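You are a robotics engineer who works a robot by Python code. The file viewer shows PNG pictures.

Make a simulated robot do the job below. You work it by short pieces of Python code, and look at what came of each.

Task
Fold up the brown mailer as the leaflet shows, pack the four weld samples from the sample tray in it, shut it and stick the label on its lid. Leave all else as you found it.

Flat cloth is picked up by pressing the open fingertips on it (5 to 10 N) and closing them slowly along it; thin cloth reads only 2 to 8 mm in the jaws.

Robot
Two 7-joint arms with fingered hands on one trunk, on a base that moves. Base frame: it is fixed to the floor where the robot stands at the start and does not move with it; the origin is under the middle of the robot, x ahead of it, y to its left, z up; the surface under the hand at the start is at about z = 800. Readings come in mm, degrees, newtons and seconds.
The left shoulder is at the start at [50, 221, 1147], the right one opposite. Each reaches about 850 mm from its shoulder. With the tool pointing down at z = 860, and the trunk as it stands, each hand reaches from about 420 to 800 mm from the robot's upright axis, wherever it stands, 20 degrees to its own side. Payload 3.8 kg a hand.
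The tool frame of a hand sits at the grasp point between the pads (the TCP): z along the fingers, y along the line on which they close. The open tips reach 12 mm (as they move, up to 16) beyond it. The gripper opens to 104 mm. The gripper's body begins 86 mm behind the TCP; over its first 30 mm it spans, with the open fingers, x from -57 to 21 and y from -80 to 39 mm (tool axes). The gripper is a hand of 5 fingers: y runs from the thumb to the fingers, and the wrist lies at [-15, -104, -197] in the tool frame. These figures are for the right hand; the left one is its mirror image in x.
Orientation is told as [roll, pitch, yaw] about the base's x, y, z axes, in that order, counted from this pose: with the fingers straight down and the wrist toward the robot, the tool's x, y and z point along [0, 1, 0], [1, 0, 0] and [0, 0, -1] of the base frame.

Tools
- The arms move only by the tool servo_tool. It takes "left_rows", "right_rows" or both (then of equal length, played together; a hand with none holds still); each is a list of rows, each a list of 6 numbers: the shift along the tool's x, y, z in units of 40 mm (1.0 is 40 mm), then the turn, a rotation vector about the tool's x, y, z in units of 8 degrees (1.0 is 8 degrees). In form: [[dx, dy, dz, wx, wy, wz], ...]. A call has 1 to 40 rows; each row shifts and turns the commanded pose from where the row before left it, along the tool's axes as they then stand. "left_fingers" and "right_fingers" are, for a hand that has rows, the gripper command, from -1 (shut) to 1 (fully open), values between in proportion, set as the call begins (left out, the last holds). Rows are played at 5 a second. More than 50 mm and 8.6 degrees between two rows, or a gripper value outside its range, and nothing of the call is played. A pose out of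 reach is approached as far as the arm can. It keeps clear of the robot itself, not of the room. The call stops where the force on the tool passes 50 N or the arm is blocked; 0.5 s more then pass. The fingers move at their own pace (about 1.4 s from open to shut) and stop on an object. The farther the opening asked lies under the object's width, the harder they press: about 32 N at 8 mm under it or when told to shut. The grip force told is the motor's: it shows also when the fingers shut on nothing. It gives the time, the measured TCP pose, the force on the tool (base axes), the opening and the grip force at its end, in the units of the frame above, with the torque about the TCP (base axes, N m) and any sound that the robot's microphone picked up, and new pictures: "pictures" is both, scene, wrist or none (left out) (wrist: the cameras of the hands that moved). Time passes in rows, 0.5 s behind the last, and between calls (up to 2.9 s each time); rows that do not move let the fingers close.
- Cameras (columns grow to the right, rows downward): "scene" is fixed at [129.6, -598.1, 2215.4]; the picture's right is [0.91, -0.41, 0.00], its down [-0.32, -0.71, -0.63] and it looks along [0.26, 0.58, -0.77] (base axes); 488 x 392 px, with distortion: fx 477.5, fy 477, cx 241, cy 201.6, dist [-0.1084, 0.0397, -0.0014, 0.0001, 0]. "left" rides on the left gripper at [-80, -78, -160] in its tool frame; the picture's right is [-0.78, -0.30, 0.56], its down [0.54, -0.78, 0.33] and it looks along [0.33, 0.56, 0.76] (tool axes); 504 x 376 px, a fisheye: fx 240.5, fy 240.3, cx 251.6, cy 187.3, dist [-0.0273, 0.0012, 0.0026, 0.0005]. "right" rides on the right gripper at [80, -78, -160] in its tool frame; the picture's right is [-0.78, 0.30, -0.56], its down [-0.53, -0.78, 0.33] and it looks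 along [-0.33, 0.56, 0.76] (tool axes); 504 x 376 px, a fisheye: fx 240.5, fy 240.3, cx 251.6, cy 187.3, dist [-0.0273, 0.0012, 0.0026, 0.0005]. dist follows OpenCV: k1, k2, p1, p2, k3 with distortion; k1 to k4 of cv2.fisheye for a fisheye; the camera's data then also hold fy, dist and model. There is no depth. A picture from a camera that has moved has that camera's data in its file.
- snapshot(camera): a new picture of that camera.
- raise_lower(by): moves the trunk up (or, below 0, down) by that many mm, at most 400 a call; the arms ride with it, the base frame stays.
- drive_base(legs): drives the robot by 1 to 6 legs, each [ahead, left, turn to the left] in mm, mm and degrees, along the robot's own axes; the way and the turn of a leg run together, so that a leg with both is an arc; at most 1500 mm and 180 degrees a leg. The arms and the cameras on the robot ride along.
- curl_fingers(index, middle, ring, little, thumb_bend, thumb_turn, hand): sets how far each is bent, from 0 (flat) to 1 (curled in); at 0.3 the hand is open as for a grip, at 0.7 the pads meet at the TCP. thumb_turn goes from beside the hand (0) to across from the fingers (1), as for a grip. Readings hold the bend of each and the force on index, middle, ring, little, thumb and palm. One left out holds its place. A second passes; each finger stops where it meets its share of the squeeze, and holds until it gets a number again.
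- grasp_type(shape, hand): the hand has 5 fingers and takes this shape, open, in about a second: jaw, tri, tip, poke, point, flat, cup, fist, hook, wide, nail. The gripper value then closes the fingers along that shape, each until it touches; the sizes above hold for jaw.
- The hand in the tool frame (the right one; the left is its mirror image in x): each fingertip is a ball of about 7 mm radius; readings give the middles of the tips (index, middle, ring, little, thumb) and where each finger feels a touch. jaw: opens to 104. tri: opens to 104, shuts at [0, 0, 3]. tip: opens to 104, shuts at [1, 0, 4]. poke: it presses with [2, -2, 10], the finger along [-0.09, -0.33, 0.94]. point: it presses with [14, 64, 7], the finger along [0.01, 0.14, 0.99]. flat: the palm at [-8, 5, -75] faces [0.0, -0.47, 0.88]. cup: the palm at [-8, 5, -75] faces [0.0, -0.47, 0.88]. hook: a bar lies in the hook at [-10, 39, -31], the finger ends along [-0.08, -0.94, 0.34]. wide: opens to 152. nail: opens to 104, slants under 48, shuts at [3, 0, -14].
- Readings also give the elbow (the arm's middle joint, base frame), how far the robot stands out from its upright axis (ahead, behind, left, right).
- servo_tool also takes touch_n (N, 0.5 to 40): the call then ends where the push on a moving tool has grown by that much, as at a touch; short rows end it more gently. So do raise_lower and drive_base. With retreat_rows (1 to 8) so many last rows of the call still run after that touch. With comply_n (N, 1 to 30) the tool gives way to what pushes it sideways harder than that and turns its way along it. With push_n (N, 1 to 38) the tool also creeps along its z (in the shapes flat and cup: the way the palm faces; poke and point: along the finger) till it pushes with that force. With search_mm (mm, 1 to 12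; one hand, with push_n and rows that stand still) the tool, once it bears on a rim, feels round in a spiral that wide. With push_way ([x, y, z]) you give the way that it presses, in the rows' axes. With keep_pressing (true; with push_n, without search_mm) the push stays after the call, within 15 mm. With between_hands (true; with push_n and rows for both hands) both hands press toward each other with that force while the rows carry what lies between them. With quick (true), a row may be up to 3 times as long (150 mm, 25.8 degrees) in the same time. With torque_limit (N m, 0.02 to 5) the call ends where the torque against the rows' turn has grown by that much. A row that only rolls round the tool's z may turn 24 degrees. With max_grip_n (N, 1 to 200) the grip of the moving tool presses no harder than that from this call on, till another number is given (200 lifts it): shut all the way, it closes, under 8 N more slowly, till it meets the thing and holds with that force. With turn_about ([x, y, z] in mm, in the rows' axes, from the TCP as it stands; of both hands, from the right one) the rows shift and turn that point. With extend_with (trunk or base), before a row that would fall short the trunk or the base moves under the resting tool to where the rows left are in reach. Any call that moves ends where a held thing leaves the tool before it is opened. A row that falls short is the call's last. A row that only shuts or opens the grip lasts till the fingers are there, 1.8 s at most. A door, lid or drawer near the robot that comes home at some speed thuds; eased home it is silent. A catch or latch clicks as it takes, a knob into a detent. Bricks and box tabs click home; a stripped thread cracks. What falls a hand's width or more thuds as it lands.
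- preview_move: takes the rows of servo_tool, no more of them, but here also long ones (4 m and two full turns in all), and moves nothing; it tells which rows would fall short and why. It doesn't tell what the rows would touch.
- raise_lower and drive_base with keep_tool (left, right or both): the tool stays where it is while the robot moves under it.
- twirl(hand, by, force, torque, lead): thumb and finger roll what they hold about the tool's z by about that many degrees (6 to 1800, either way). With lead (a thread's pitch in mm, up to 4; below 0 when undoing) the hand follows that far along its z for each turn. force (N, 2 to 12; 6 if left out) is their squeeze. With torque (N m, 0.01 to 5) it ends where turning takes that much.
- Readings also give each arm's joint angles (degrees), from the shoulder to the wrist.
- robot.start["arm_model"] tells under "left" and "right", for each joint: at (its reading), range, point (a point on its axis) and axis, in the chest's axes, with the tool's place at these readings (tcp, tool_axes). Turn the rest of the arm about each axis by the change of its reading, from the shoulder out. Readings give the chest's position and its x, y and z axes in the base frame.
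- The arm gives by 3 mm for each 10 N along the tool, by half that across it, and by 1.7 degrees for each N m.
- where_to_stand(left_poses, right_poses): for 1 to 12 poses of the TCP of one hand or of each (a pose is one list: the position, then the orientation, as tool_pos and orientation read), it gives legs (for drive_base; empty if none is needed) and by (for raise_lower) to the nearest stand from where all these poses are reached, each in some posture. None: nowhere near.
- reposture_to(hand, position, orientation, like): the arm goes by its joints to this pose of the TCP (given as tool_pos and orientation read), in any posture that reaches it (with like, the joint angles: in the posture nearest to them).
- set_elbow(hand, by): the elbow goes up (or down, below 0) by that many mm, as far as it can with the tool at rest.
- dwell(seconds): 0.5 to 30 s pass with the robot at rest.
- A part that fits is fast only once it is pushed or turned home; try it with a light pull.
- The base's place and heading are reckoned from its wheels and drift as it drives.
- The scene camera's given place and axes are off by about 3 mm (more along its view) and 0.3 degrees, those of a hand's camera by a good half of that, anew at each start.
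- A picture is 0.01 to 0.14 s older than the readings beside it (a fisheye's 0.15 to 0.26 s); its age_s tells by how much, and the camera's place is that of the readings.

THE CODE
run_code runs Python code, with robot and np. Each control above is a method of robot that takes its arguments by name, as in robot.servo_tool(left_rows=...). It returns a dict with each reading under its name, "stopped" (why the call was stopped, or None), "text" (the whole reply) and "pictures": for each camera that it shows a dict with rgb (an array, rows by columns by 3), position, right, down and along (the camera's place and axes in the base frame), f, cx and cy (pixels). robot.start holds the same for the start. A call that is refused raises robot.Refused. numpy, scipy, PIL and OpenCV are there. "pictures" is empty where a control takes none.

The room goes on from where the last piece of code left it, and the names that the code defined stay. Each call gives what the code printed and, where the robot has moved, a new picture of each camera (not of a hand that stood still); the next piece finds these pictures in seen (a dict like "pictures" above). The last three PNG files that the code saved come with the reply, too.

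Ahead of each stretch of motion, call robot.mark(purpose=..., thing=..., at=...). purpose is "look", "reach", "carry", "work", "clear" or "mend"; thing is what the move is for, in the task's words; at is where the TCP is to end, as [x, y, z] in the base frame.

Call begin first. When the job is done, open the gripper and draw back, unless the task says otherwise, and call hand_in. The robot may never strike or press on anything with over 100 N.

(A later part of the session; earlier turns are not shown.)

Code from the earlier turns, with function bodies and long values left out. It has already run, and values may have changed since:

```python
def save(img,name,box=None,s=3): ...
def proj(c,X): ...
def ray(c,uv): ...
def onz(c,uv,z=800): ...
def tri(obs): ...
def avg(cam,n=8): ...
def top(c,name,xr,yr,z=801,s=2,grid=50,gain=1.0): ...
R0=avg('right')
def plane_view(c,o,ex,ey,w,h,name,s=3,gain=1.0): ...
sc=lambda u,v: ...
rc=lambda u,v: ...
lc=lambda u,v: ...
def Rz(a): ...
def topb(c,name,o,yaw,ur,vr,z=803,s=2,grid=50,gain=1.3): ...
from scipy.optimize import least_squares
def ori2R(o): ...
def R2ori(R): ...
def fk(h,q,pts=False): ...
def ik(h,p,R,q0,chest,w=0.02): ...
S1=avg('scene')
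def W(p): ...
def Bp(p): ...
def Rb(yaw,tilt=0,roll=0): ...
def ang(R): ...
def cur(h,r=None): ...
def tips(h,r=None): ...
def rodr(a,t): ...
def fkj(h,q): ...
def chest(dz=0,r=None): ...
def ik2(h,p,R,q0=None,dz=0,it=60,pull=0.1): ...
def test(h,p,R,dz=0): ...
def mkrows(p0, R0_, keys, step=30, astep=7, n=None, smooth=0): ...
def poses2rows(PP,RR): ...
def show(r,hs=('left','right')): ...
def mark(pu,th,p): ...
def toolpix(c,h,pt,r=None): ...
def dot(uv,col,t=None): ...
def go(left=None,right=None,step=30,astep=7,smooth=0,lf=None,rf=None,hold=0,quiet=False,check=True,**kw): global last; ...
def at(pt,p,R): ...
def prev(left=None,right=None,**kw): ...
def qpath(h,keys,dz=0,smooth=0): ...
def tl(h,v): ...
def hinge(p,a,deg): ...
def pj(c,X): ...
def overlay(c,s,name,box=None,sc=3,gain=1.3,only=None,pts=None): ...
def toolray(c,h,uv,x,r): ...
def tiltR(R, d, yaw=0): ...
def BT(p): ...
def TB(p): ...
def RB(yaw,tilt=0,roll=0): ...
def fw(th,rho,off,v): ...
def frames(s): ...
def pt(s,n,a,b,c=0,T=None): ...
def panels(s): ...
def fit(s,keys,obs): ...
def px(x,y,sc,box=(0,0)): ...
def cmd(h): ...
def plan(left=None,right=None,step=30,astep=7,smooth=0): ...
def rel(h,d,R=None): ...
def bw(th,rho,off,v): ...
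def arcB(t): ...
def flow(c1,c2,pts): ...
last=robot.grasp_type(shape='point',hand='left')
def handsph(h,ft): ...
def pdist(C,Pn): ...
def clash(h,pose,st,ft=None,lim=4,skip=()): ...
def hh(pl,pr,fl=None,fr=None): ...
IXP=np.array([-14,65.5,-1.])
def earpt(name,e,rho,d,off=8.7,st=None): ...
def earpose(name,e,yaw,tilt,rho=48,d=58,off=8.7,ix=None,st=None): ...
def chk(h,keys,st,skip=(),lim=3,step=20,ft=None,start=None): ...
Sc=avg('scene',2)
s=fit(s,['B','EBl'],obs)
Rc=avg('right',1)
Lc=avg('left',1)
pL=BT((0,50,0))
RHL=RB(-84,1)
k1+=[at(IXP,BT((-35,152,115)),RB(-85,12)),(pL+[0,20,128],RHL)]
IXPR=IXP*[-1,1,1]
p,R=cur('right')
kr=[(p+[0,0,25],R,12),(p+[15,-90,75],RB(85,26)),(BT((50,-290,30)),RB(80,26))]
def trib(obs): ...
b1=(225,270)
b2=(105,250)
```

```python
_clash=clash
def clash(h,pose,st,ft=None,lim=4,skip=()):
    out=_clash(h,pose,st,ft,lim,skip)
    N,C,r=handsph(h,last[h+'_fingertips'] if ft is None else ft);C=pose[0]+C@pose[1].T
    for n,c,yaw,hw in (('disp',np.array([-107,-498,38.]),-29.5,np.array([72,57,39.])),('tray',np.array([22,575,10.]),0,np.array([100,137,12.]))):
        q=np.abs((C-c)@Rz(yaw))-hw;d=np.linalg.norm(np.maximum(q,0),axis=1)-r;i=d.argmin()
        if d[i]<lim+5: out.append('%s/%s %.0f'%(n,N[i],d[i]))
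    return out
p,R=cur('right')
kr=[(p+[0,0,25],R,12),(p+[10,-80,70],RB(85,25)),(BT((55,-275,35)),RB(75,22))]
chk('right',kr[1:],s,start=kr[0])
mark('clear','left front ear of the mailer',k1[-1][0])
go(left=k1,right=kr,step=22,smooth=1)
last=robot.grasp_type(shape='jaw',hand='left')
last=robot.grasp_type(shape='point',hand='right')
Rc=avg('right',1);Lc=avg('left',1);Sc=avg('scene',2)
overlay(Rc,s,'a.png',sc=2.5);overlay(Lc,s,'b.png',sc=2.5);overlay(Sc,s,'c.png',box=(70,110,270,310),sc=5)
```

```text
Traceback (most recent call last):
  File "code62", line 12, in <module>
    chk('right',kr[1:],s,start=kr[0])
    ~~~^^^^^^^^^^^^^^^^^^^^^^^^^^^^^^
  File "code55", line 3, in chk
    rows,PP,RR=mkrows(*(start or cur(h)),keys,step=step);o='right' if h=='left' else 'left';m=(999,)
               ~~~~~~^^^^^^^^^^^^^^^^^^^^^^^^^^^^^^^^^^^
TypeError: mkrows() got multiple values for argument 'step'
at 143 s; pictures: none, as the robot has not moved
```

```python
chk('right',kr[1:],s,start=kr[0][:2])
mark('clear','left front ear of the mailer',k1[-1][0])
go(left=k1,right=kr,step=22,smooth=1)
last=robot.grasp_type(shape='jaw',hand='left')
last=robot.grasp_type(shape='point',hand='right')
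Rc=avg('right',1);Lc=avg('left',1);Sc=avg('scene',2)
overlay(Rc,s,'a.png',sc=2.5);overlay(Lc,s,'b.png',sc=2.5);overlay(Sc,s,'c.png',box=(70,110,270,310),sc=5)
```

```text
nearest to other hand ('it', 'it', 100)
t 147.1 stopped None
left [-159.2   69.4  124.8] [-84.8   0.7  -0.3] F [ 0.3 -0.2 -1.1] gap 96.3 ff [0.0, 0.0, 0.0, 0.1, 0.0, 0.0] q [82, 60, -77, 124, 98, -58, -26]
right [-107.8 -276.4   39.5] [74.1 20.6  0.6] F [-0.4  0.4 -0.1] gap 0.0 ff [0.1, 0.0, 0.0, 0.0, 0.1, 0.0] q [10, 49, 1, 98, 104, -78, -71]
at 149 s; pictures: scene, right, left, a.png, b.png, c.png
```

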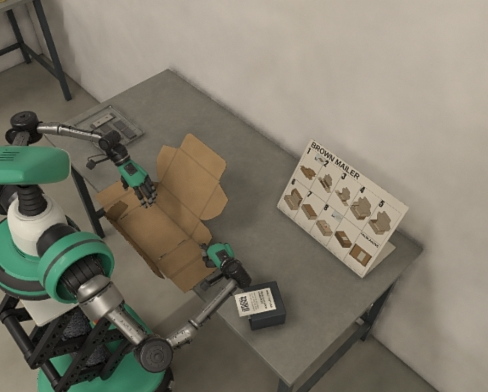

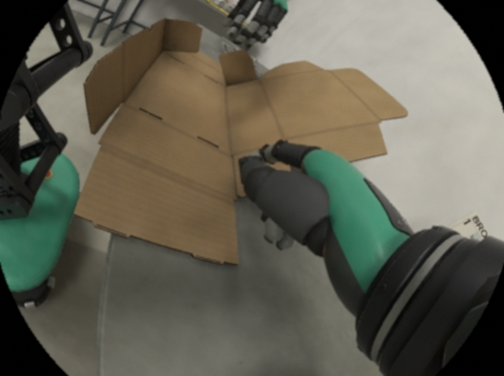

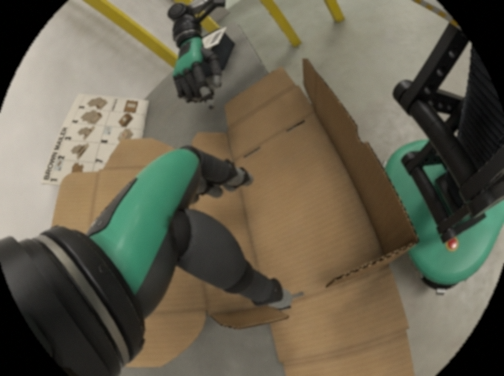

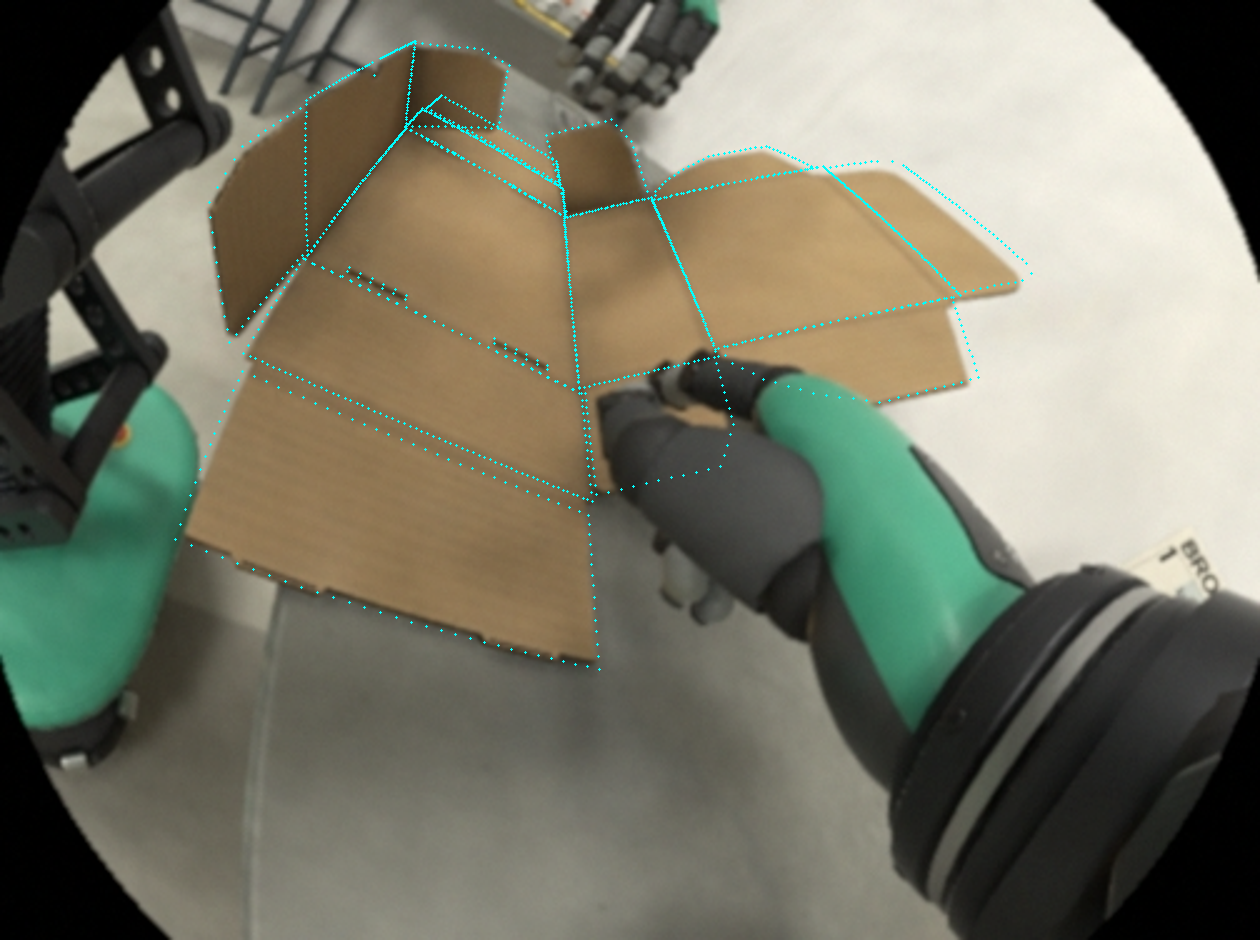

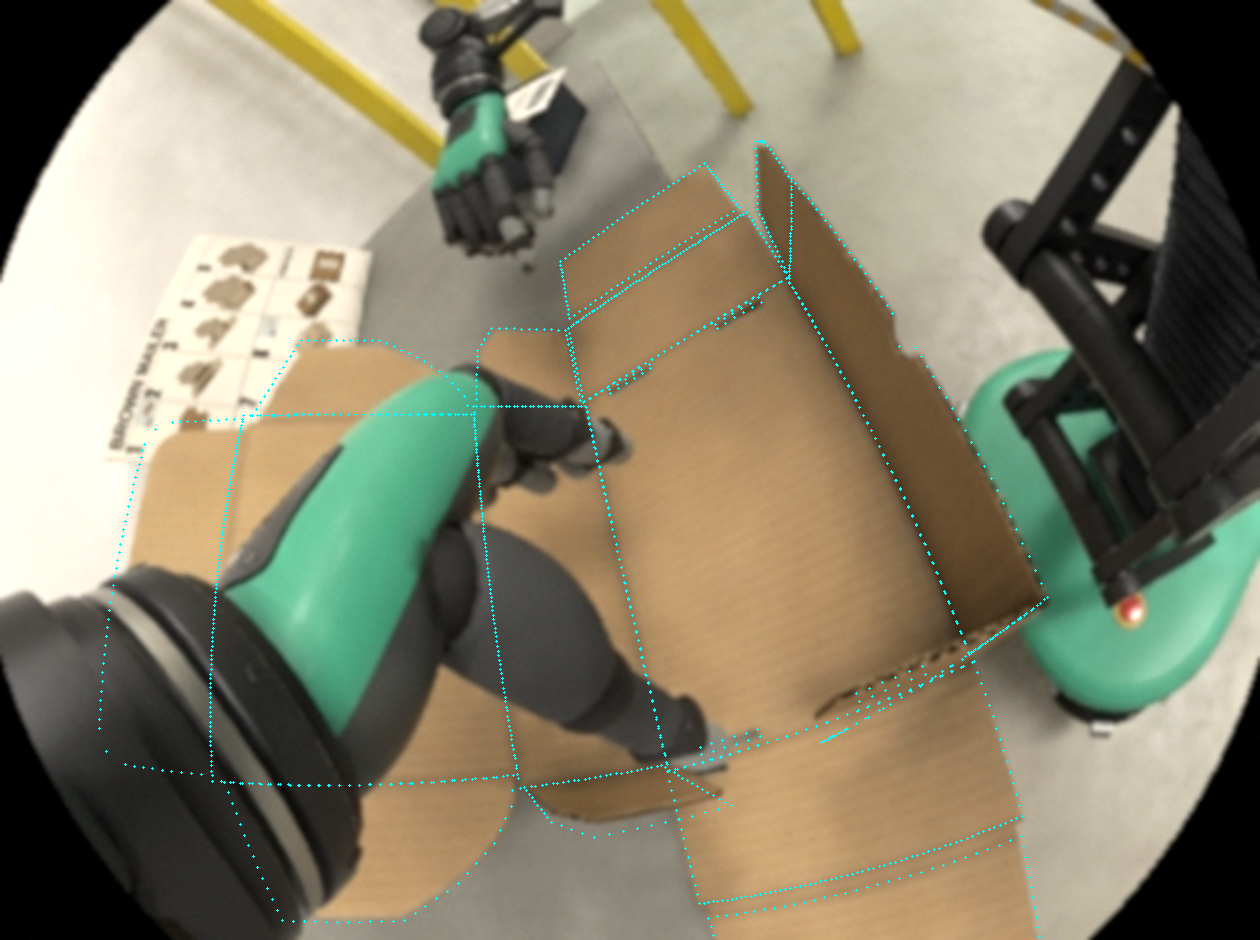

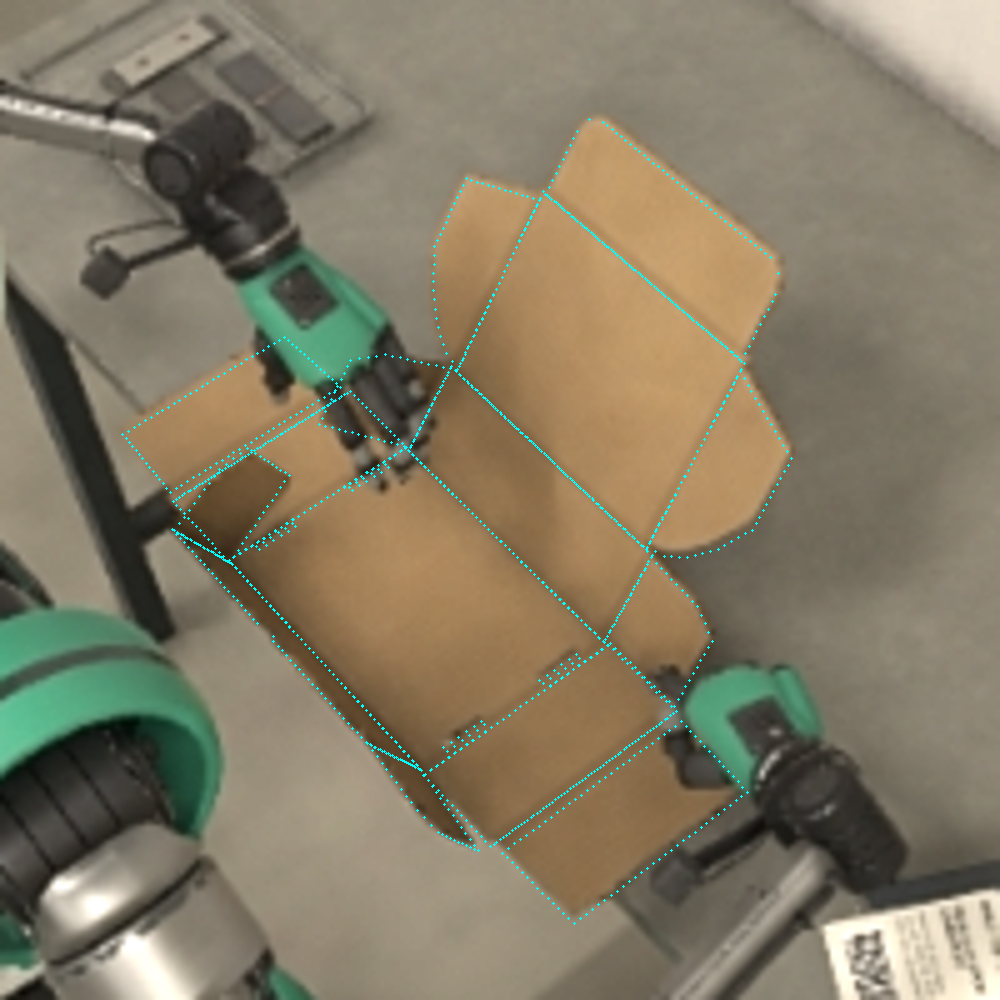

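```python
s['EFl']=88
def rEar(name,e,yaw,tilt,**k): return earpose(name,e,yaw,tilt,ix=IXPR,**k)
k0=[at(IXPR,BT((105,-222,42)),RB(72,25)),at(IXPR,BT((138,-212,26)),RB(72,27)),rEar('EBr',-8,72,27,d=62,off=20)[0]]
chk('right',k0,s)
kk=[rEar('EBr',e,72-e*0.13,27-e*0.05,off=8.7+max(0,80-e)*0.11)[0]+(13,) for e in range(0,151,10)]
for e in range(0,171,20):
    po,t=rEar('EBr',e,72-e*0.13,27-e*0.05,off=8.7+max(0,80-e)*0.11);print(e,TB(po[0]+po[1]@IXPR).round(),clash('right',po,t),hh((pL+[0,0,13],RHL),po))
kl=[(pL+[0,4,70],RHL),(pL+[0,0,19],RHL)]
chk('left',kl,s)
prev(left=kl,right=k0+kk)
```

```text
[ 132. -272.   -4.] [71.3 26.9 -0. ] ['disp/wrist 3']
   [ 131. -256.   -7.] [71.3 27.   0. ] ['disp/wrist 1']
   [ 129. -239.  -11.] [71.3 27.   0. ] ['EBr/im -2', 'disp/wrist 3']
  nearest to other hand ('m2', 'i2', 216)
0 [ 125. -179.   27.] ['EBr/im -6', 'disp/wrist 8'] ('r2', 'it', 179)
20 [ 108. -181.   42.] ['EBr/im -6'] ('r2', 'it', 173)
40 [  91. -174.   56.] ['EBr/i2 -3'] ('m2', 'it', 162)
60 [  78. -159.   67.] ['EBr/i2 -1'] ('m1', 'it', 145)
80 [  69. -140.   74.] ['EBr/it 1'] ('m1', 'it', 125)
100 [  67. -119.   76.] ['EBr/it 1'] ('m1', 'it', 106)
120 [  70. -100.   74.] ['EBr/it 1'] ('m1', 'it', 89)
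140 [ 78. -82.  67.] ['EBr/it 1'] ('l2', 'it', 75)
160 [ 90. -69.  56.] ['EBr/it 1'] ('l2', 'it', 67)
   [-0. 53. 55.] [-84.7   1.    0. ] ['EFl/t2 1']
   [-0. 51. 37.] [-84.7   1.    0. ] ['EFl/t2 -3']
   [-0. 50. 19.] [-84.7   1.    0. ] ['EFl/t2 -2']
  nearest to other hand ('m2', 'it', 188)
19 rows: every row is in reach
at 149 s; pictures: scene
```

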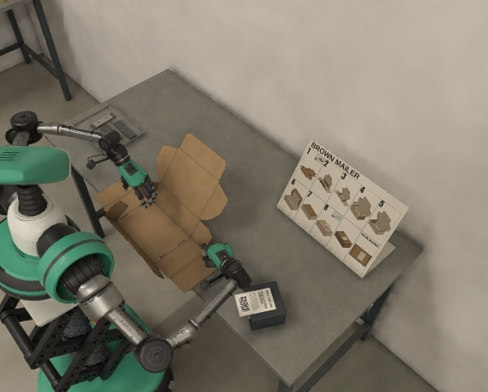

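```python
pL=BT((8,43,0))
k0=[at(IXPR,BT((108,-222,42)),RB(78,20)),at(IXPR,BT((140,-212,24)),RB(82,20)),rEar('EBr',-8,82,20,d=62,off=22)[0]]
chk('right',k0,s)
def rb(e): return rEar('EBr',e,82-e*0.15,20,off=8.7+max(0,80-e)*0.11)
for e in range(0,171,30):
    po,t=rb(e);print(e,clash('right',po,t))
kl=[(pL+[0,4,70],RHL),(pL+[0,0,18],RHL)]
chk('left',kl,s)
mark('reach','right rear ear of the mailer',k0[-1][0])
go(left=kl,right=k0,step=18,smooth=1)
mark('work','hold the mailer base down',pL+[0,0,13])
go(left=[(pL+[0,0,10],RHL)],step=4,hold=3,push_n=15,keep_pressing=True)
```

```text
[ 141. -242.   -5.] [81.3 20.  -0. ] ['EBr/im 2']
  nearest to other hand ('m2', 'i2', 216)
0 ['EBr/im -6']
30 ['EBr/i2 -4']
60 ['EBr/i2 -1']
90 ['EBr/it 1']
120 ['EBr/it 1']
150 ['EBr/it 1']
  nearest to other hand ('m2', 'it', 180)
t 151.0 stopped None
left [-153.3   43.9   18. ] [-84.4   1.1  -0.1] F [ 0.4 -0.3 -0.2] gap 97.9 ff [0.0, 0.1, 0.0, 0.0, 0.0, 0.0] q [73, 53, -85, 117, 86, -48, -27]
right [ -24.7 -244.4   -5.4] [81.2 19.9  0.1] F [-0.1 -1.8  0.4] gap 96.0 ff [0.1, 0.0, 0.0, 0.0, 0.0, 0.1] q [36, 37, -16, 71, 96, -84, -82]
t 152.7 stopped None
left [-152.2   42.8   12.4] [-84.7   1.9   0.7] F [-1.1  5.  16.9] gap 101.2 ff [0.0, 12.7, 0.0, 0.0, 3.6, 0.0] q [72, 54, -85, 116, 85, -46, -28]
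  ! left_mean force: [-2.42, 3.76, 18.09]
  ! right_mean force: [-0.07, 0.14, -0.05]
at 153 s; pictures: scene, right, left
```

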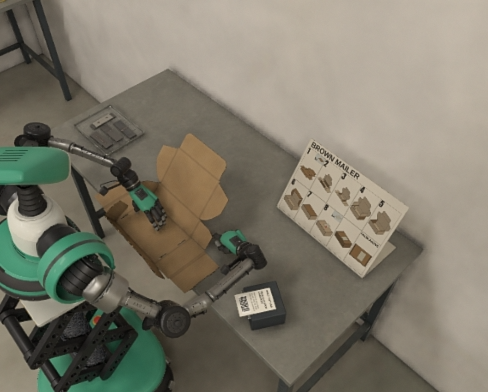

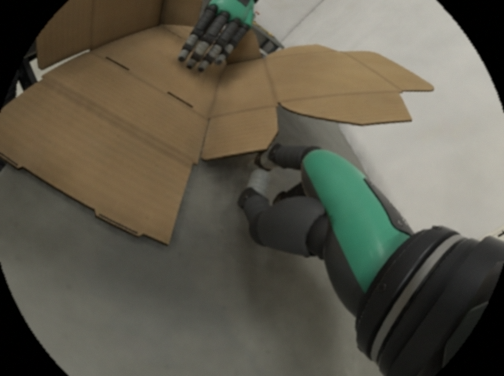

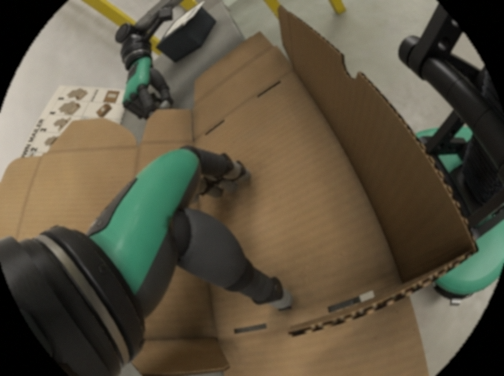

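```python
def rb(e): return rEar('EBr',e,82-e*0.15,20,off=8.7+max(0,80-e)*0.11,rho=48-16*min(1,max(0,(e-90)/60)))
kk=[rb(e)[0]+(13,) for e in range(0,151,10)]
print([clash('right',*rb(e)) for e in (120,150,170)])
mark('work','right rear ear of the mailer',rb(168)[0][0])
go(right=kk,step=22)
go(right=[rb(e)[0] for e in (156,162,168)],step=4.5,touch_n=2.5)
Rc=avg('right',1);Lc=avg('left',1)
overlay(Rc,dict(s,EBr=168),'a.png',sc=2.5,only=['EBr','B']);overlay(Lc,dict(s,EBr=168),'b.png',sc=2.5,only=['EBr','B'])
```

```text
[['EBr/it 3'], ['EBr/it 2'], ['EBr/it 1']]
t 157.0 stopped None
right [-109.6 -137.6   25.5] [58.9 20.1  0. ] F [-1.2  0.2 -0.1] gap 0.0 ff [0.7, 0.0, 0.1, 0.0, 0.0, 0.1] q [6, 43, -12, 119, 76, -54, -40]
t 158.3 stopped None
right [ -98.9 -126.    14. ] [56.3 19.9 -0.1] F [-0.3 -0.6 -0.2] gap 96.0 ff [0.5, 0.0, 0.1, 0.0, 0.0, 0.0] q [8, 40, -14, 118, 70, -52, -36]
at 158 s; pictures: scene, right, left, a.png, b.png
```

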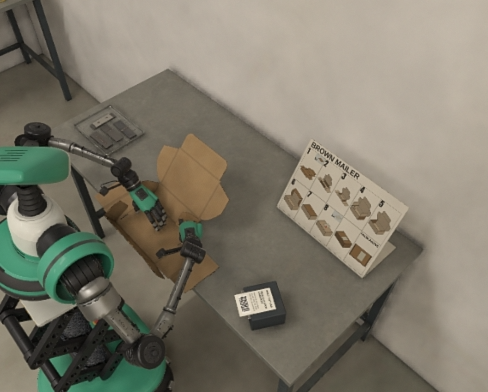

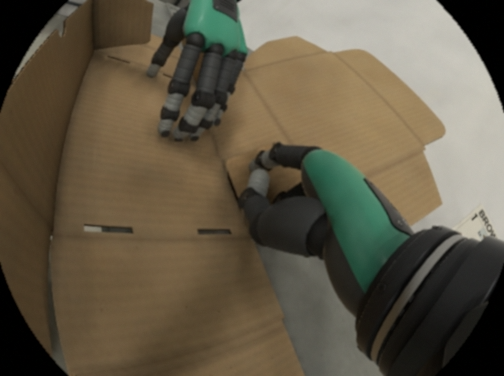

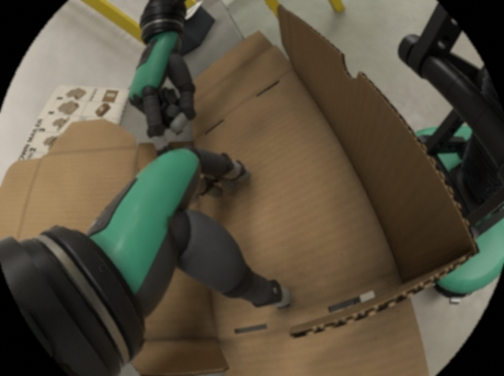

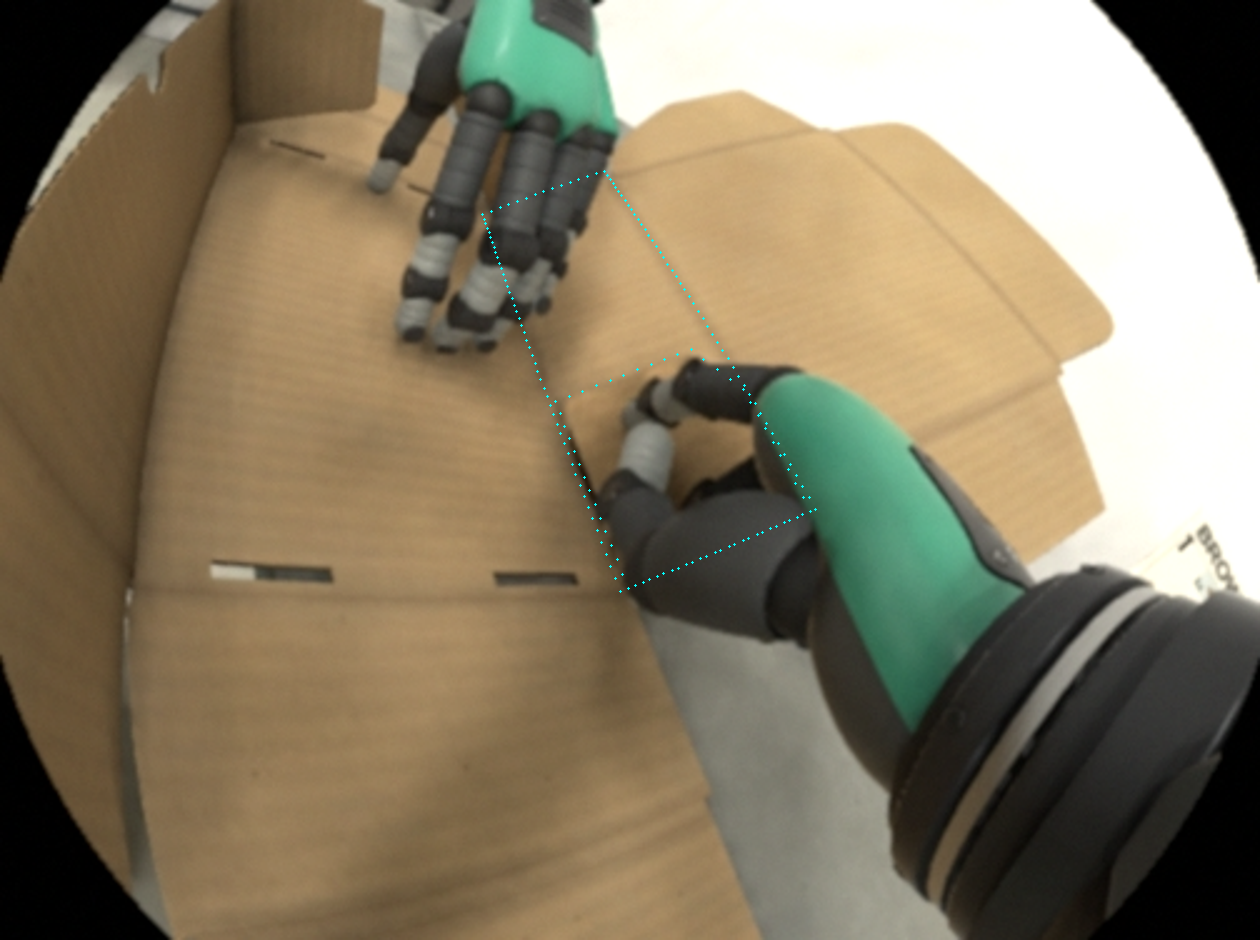

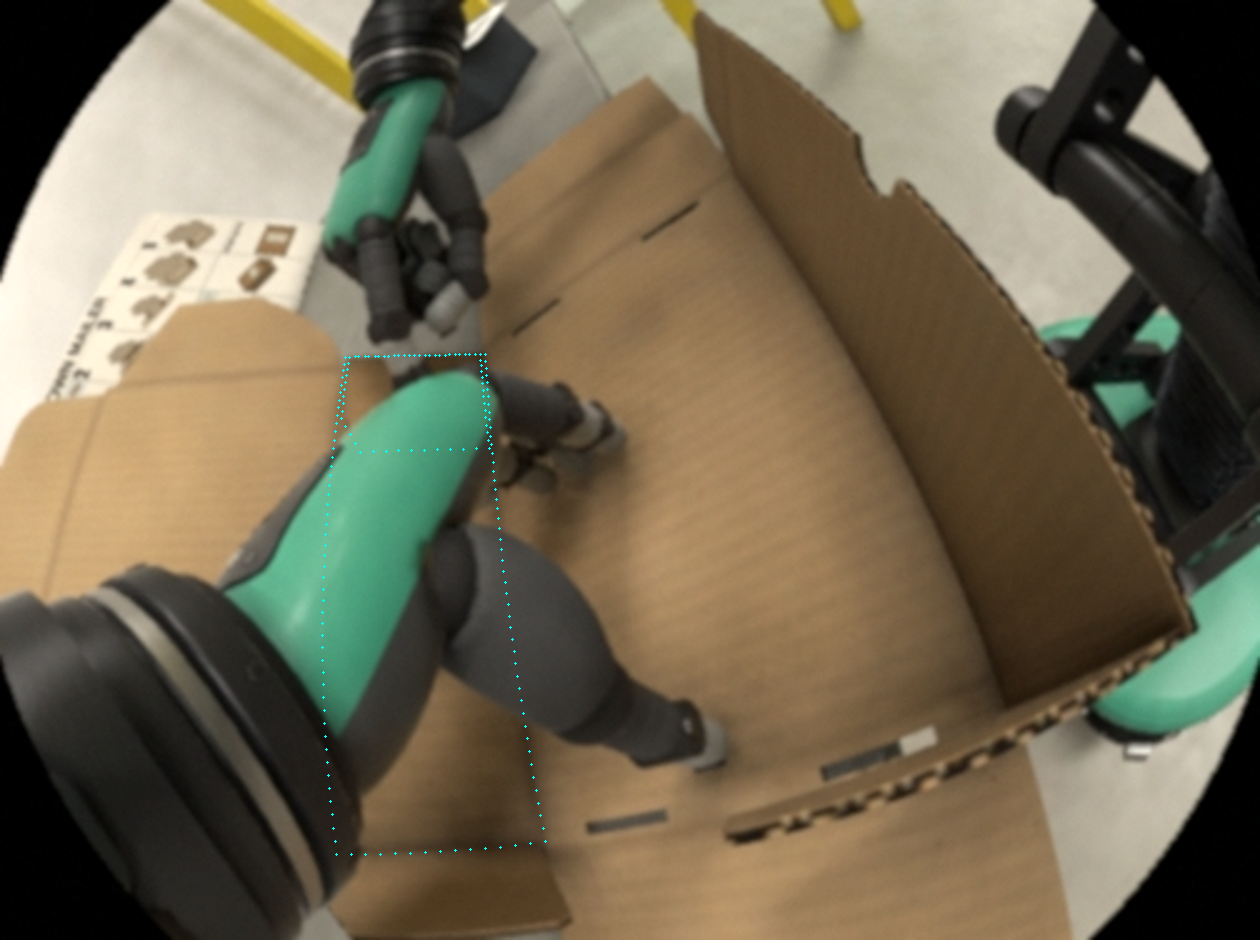

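```python
s['EBr']=84
k1=[rEar('EBr',e,62,20,off=o,rho=r_)[0] for e,o,r_ in ((145,10,34),(120,11,40),(95,13,46),(72,18,48))]
k2=[at(IXPR,BT((15,-190,75)),RB(70,20)),at(IXPR,BT((-70,-228,60)),RB(78,22)),at(IXPR,BT((-124,-216,42)),RB(82,24)),rEar('EFr',-8,82,24,d=60,off=19)[0]]
chk('right',k2,s,start=k1[-1])
def rf_(e): return rEar('EFr',e,82,24-e*0.04,off=8.7+max(0,70-e)*0.1,rho=48-8*min(1,max(0,(e-90)/60)))
for e in range(0,171,28):
    po,t=rf_(e);print(e,clash('right',po,t),hh(cur('left'),po))
kk=[rf_(e)[0]+(13,) for e in range(0,151,10)]
prev(right=k1+k2+kk+[rf_(168)[0]])
```

```text
[-119. -257.   10.] [81.3 24.   0. ] ['EFr/i2 2']
  nearest to other hand ('m1', 'it', 132)
0 ['EFr/i2 -2'] ('i2', 'it', 188)
28 ['EFr/i2 -0'] ('i2', 'it', 173)
56 ['EFr/i2 1'] ('i2', 'it', 149)
84 ['EFr/it 3'] ('i1', 'it', 121)
112 ['EFr/it 3'] ('i1', 'it', 94)
140 ['EFr/it 2'] ('i1', 'it', 79)
168 ['F/t2 -6', 'EFr/t2 -6'] ('i1', 'it', 84)
26 rows: every row is in reach
at 160 s; pictures: scene
```

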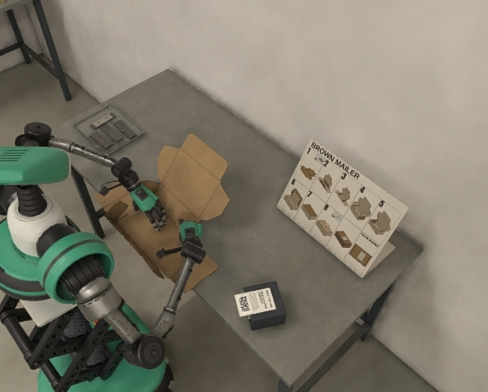

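```python
def rf_(e): return rEar('EFr',e,82+e*0.04,24-e*0.04,off=8.7+max(0,70-e)*0.1,rho=48)
print([clash('right',*rf_(e)) for e in (140,168)],last['right_fingertips'])
kk=[rf_(e)[0]+(13,) for e in range(0,151,10)]
mark('reach','right front ear of the mailer',k2[-1][0])
go(right=k1+k2,step=22,smooth=1)
mark('work','right front ear of the mailer',rf_(168)[0][0])
go(right=kk,step=22)
go(right=[rf_(e)[0] for e in (156,162,168)],step=4.5,touch_n=2.5)
Rc=avg('right',1);Lc=avg('left',1)
overlay(Lc,dict(s,EFr=168),'b.png',sc=2.5,only=['EBr','B','F','EFr'])
```

```text
[['EFr/it 2'], ['F/t2 -3', 'EFr/t2 -3']] [[13.2, 62.0, -1.4], [-9.7, -6.7, -57.3], [-24.8, -10.3, -63.1], [-37.7, -9.7, -66.4], [17.7, 30.6, -27.1]]
t 164.2 stopped None
right [-285.  -236.     4.7] [81.  24.1  0.2] F [ 0.1 -0.4 -0.4] gap 96.0 ff [0.0, 0.0, 0.1, 0.1, 0.0, 0.0] q [-33, 39, 25, 124, 105, -79, -84]
t 167.7 stopped None
right [-220.  -139.5   39.5] [87.1 18.3  0.2] F [ 0.5 -1.4 -0.5] gap 0.0 ff [0.6, 0.1, 0.0, 0.0, 0.0, 0.1] q [-2, 49, -5, 126, 95, -71, -61]
t 169.0 stopped None
right [-233.  -129.2   32.8] [88.5 16.8 -0.2] F [ 1.2  1.1 -0.4] gap 96.1 ff [0.5, 0.0, 0.0, 0.0, 0.0, 0.0] q [-3, 49, -7, 129, 92, -70, -60]
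at 169 s; pictures: scene, right, b.png
```

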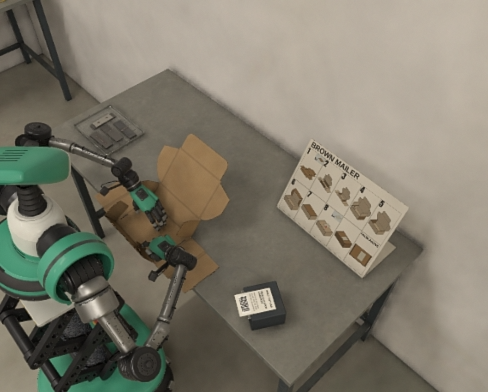

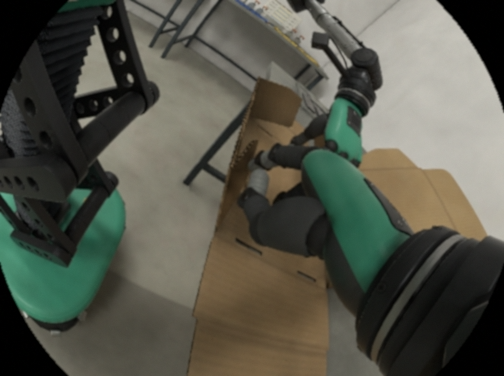

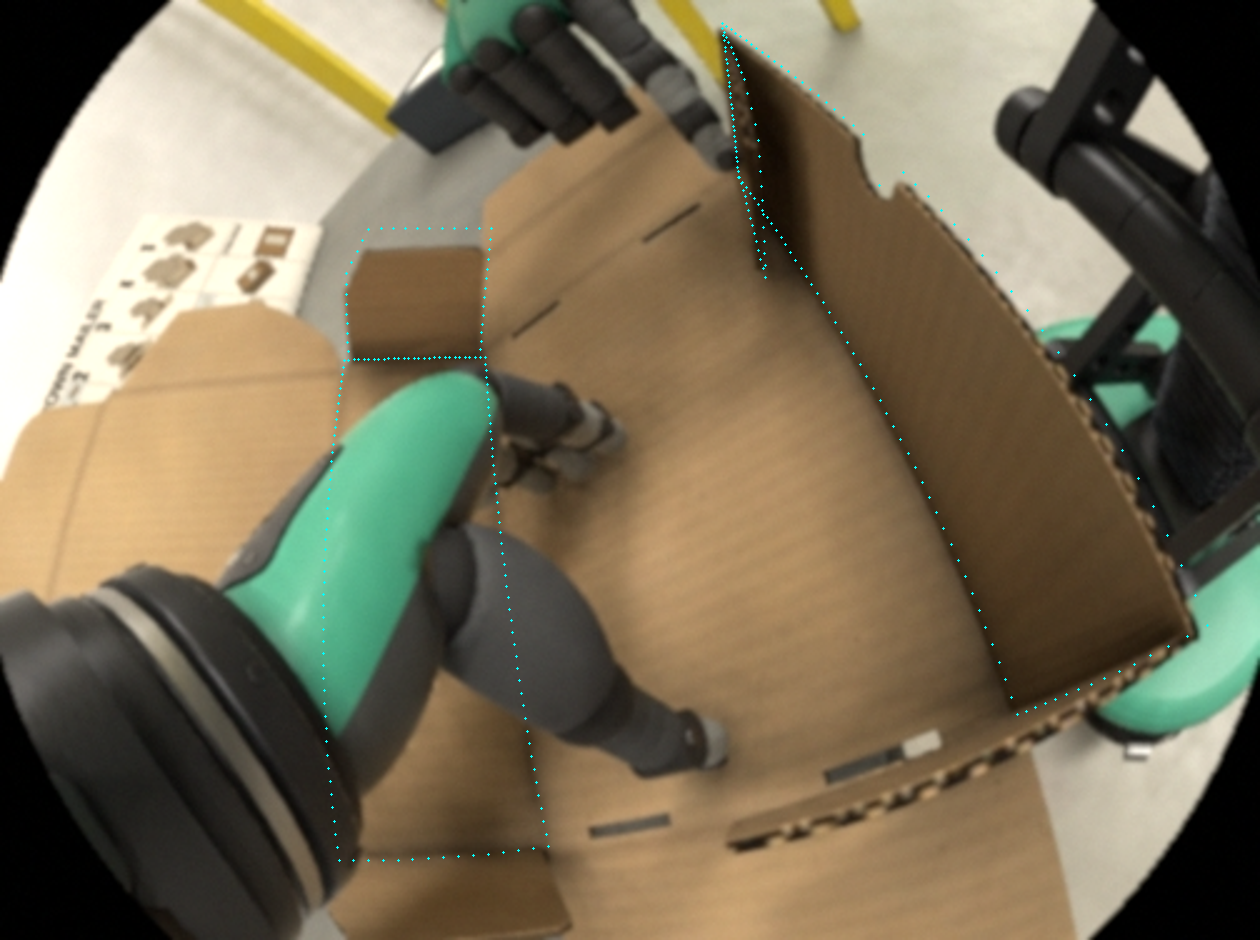

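```python
s=fit(s,['EBr','B'],[(Lc,px(364,250,2.5),('EBr',142,-199)),(Lc,px(483,246,2.5),('EBr',84,-199)),(Lc,px(97,398,2.5),('L',318,-112))])
s['EFr']=86
k1=[rEar('EFr',e,86,19,off=o)[0] for e,o in ((145,10),(120,11),(95,13),(72,18))]+[at(IXPR,BT((-75,-215,75)),RB(75,20))]
mark('clear','right front ear of the mailer',k1[-1][0])
go(right=k1,step=22,smooth=1)
Rc=avg('right',1);Lc=avg('left',1);Sc=avg('scene',2)
overlay(Rc,s,'a.png',sc=2.5);overlay(Lc,s,'b.png',sc=2.5);overlay(Sc,s,'c.png',box=(70,110,270,310),sc=5)
```

```text
{'EBr': 94.2, 'B': 47.6} res [-2.2, 0.0, 0.9, -0.5, 2.1, -1.8]
t 171.2 stopped None
right [-241.4 -276.8   51.5] [74.  20.5 -0. ] F [0.1 0.8 0.1] gap 96.1 ff [0.0, 0.0, 0.1, 0.0, 0.0, 0.0] q [-29, 44, 32, 123, 107, -78, -73]
at 171 s; pictures: scene, right, a.png, b.png, c.png
```

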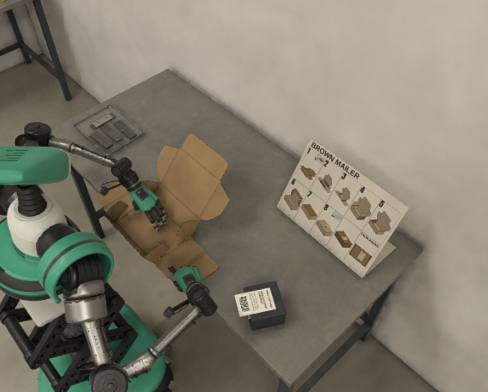

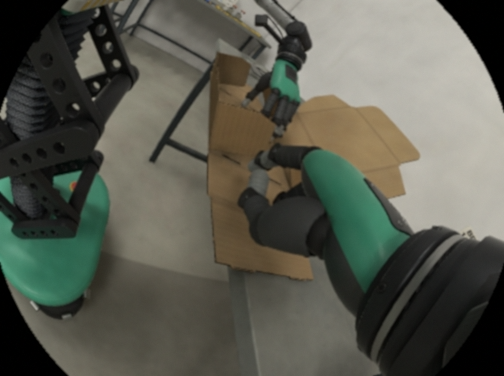

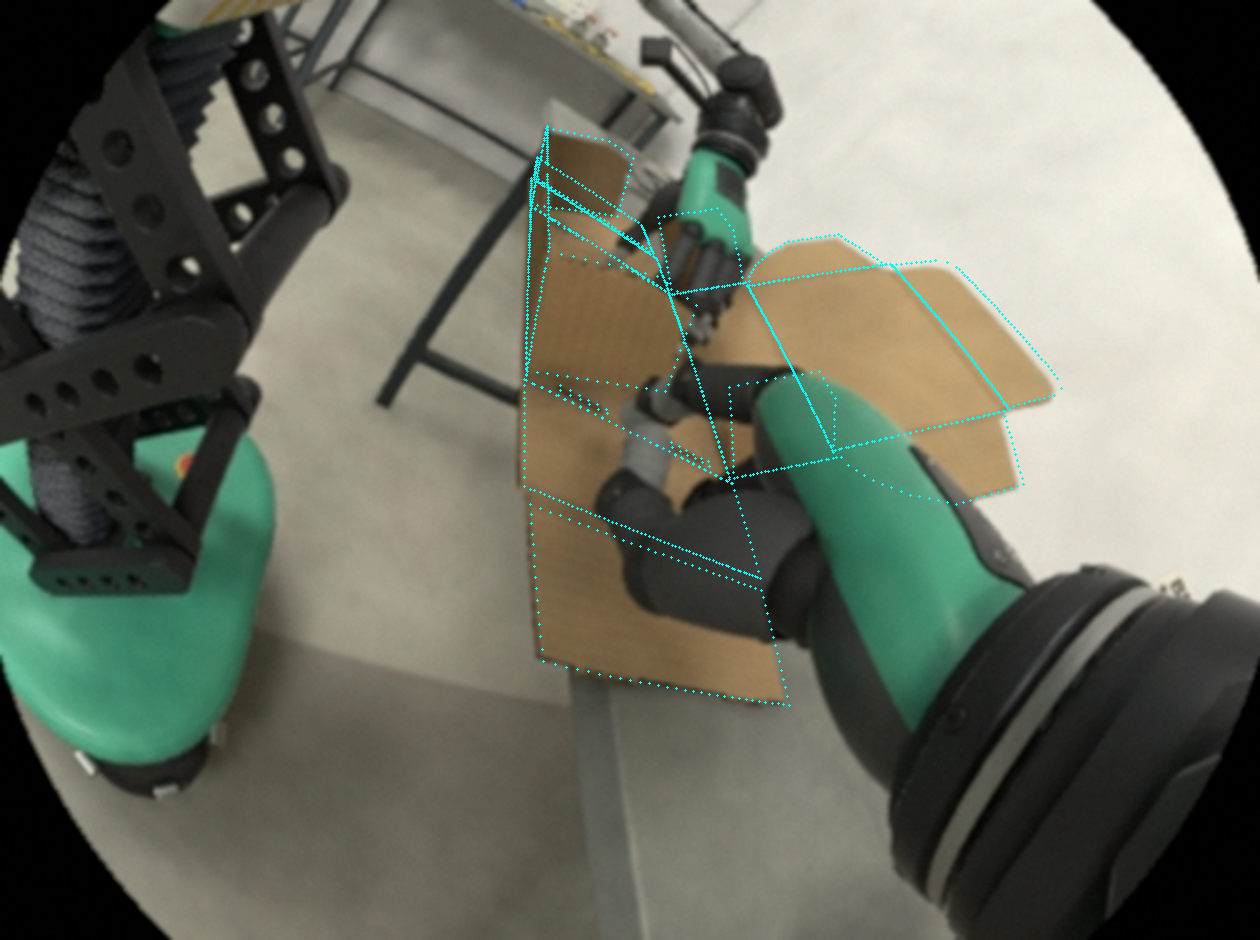

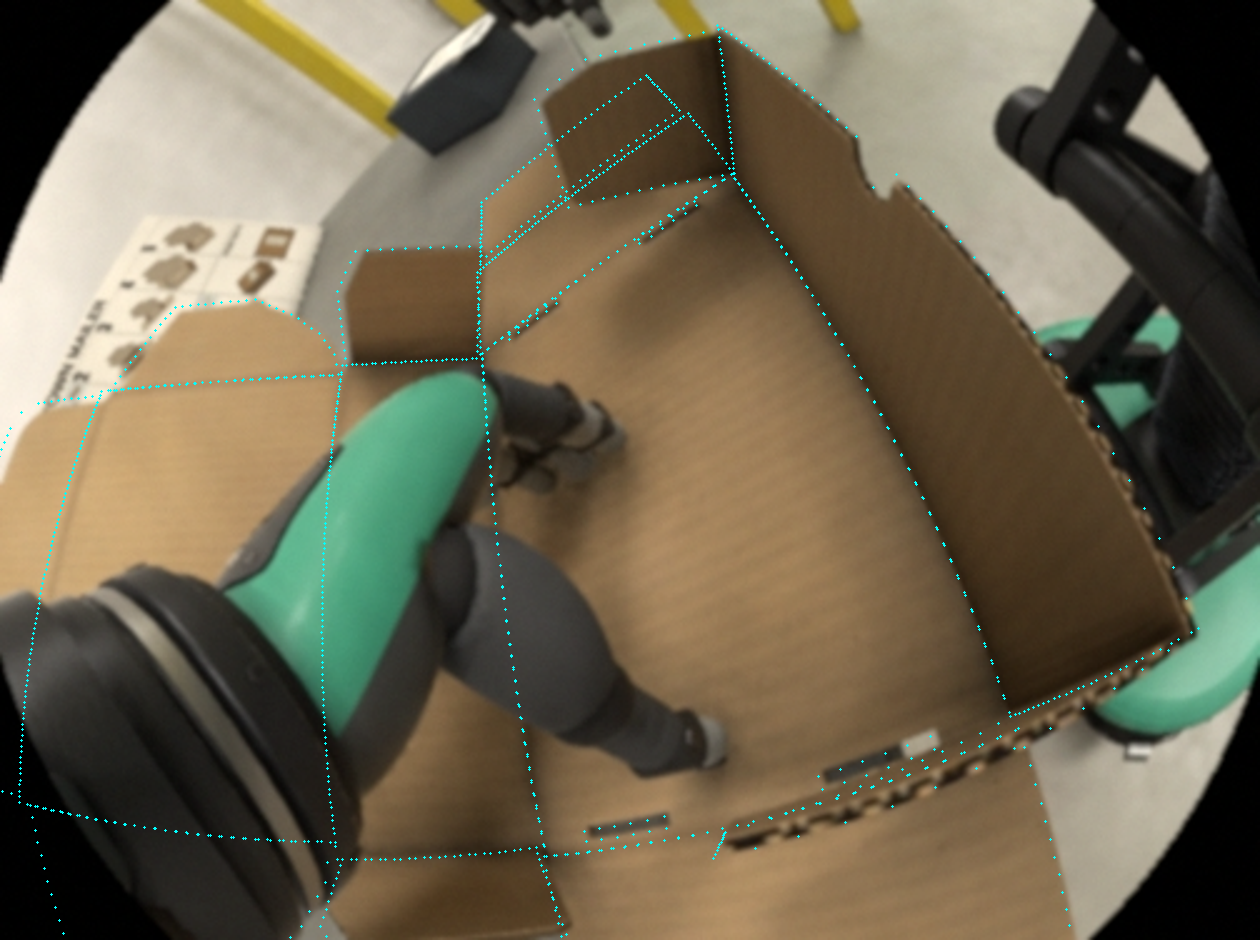

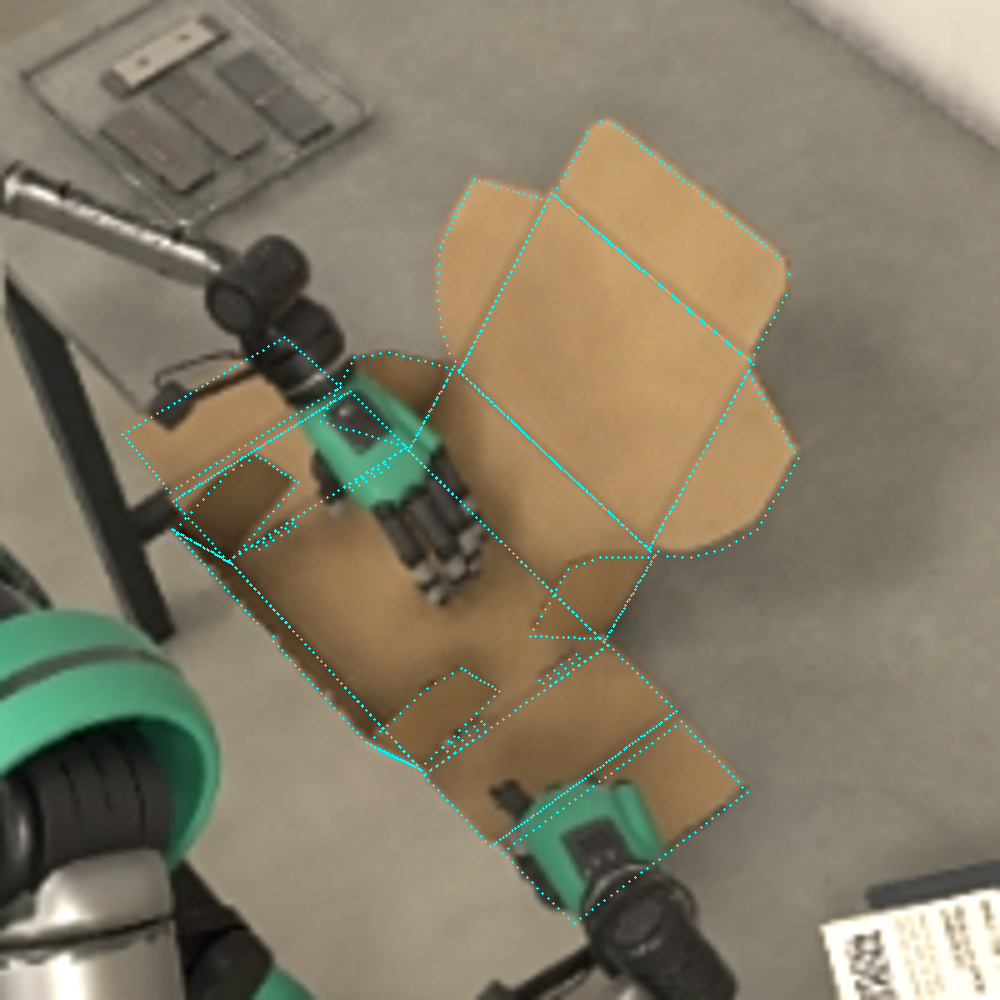

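```python
cs=avg('scene',6); cl=avg('left',4); cr=avg('right',4)
overlay(cs,s,'a.png',box=(70,110,270,310),sc=5)
overlay(cl,s,'b.png',sc=2)
overlay(cr,s,'c.png',sc=2)
```

```text
at 174 s; pictures: a.png, b.png, c.png
```

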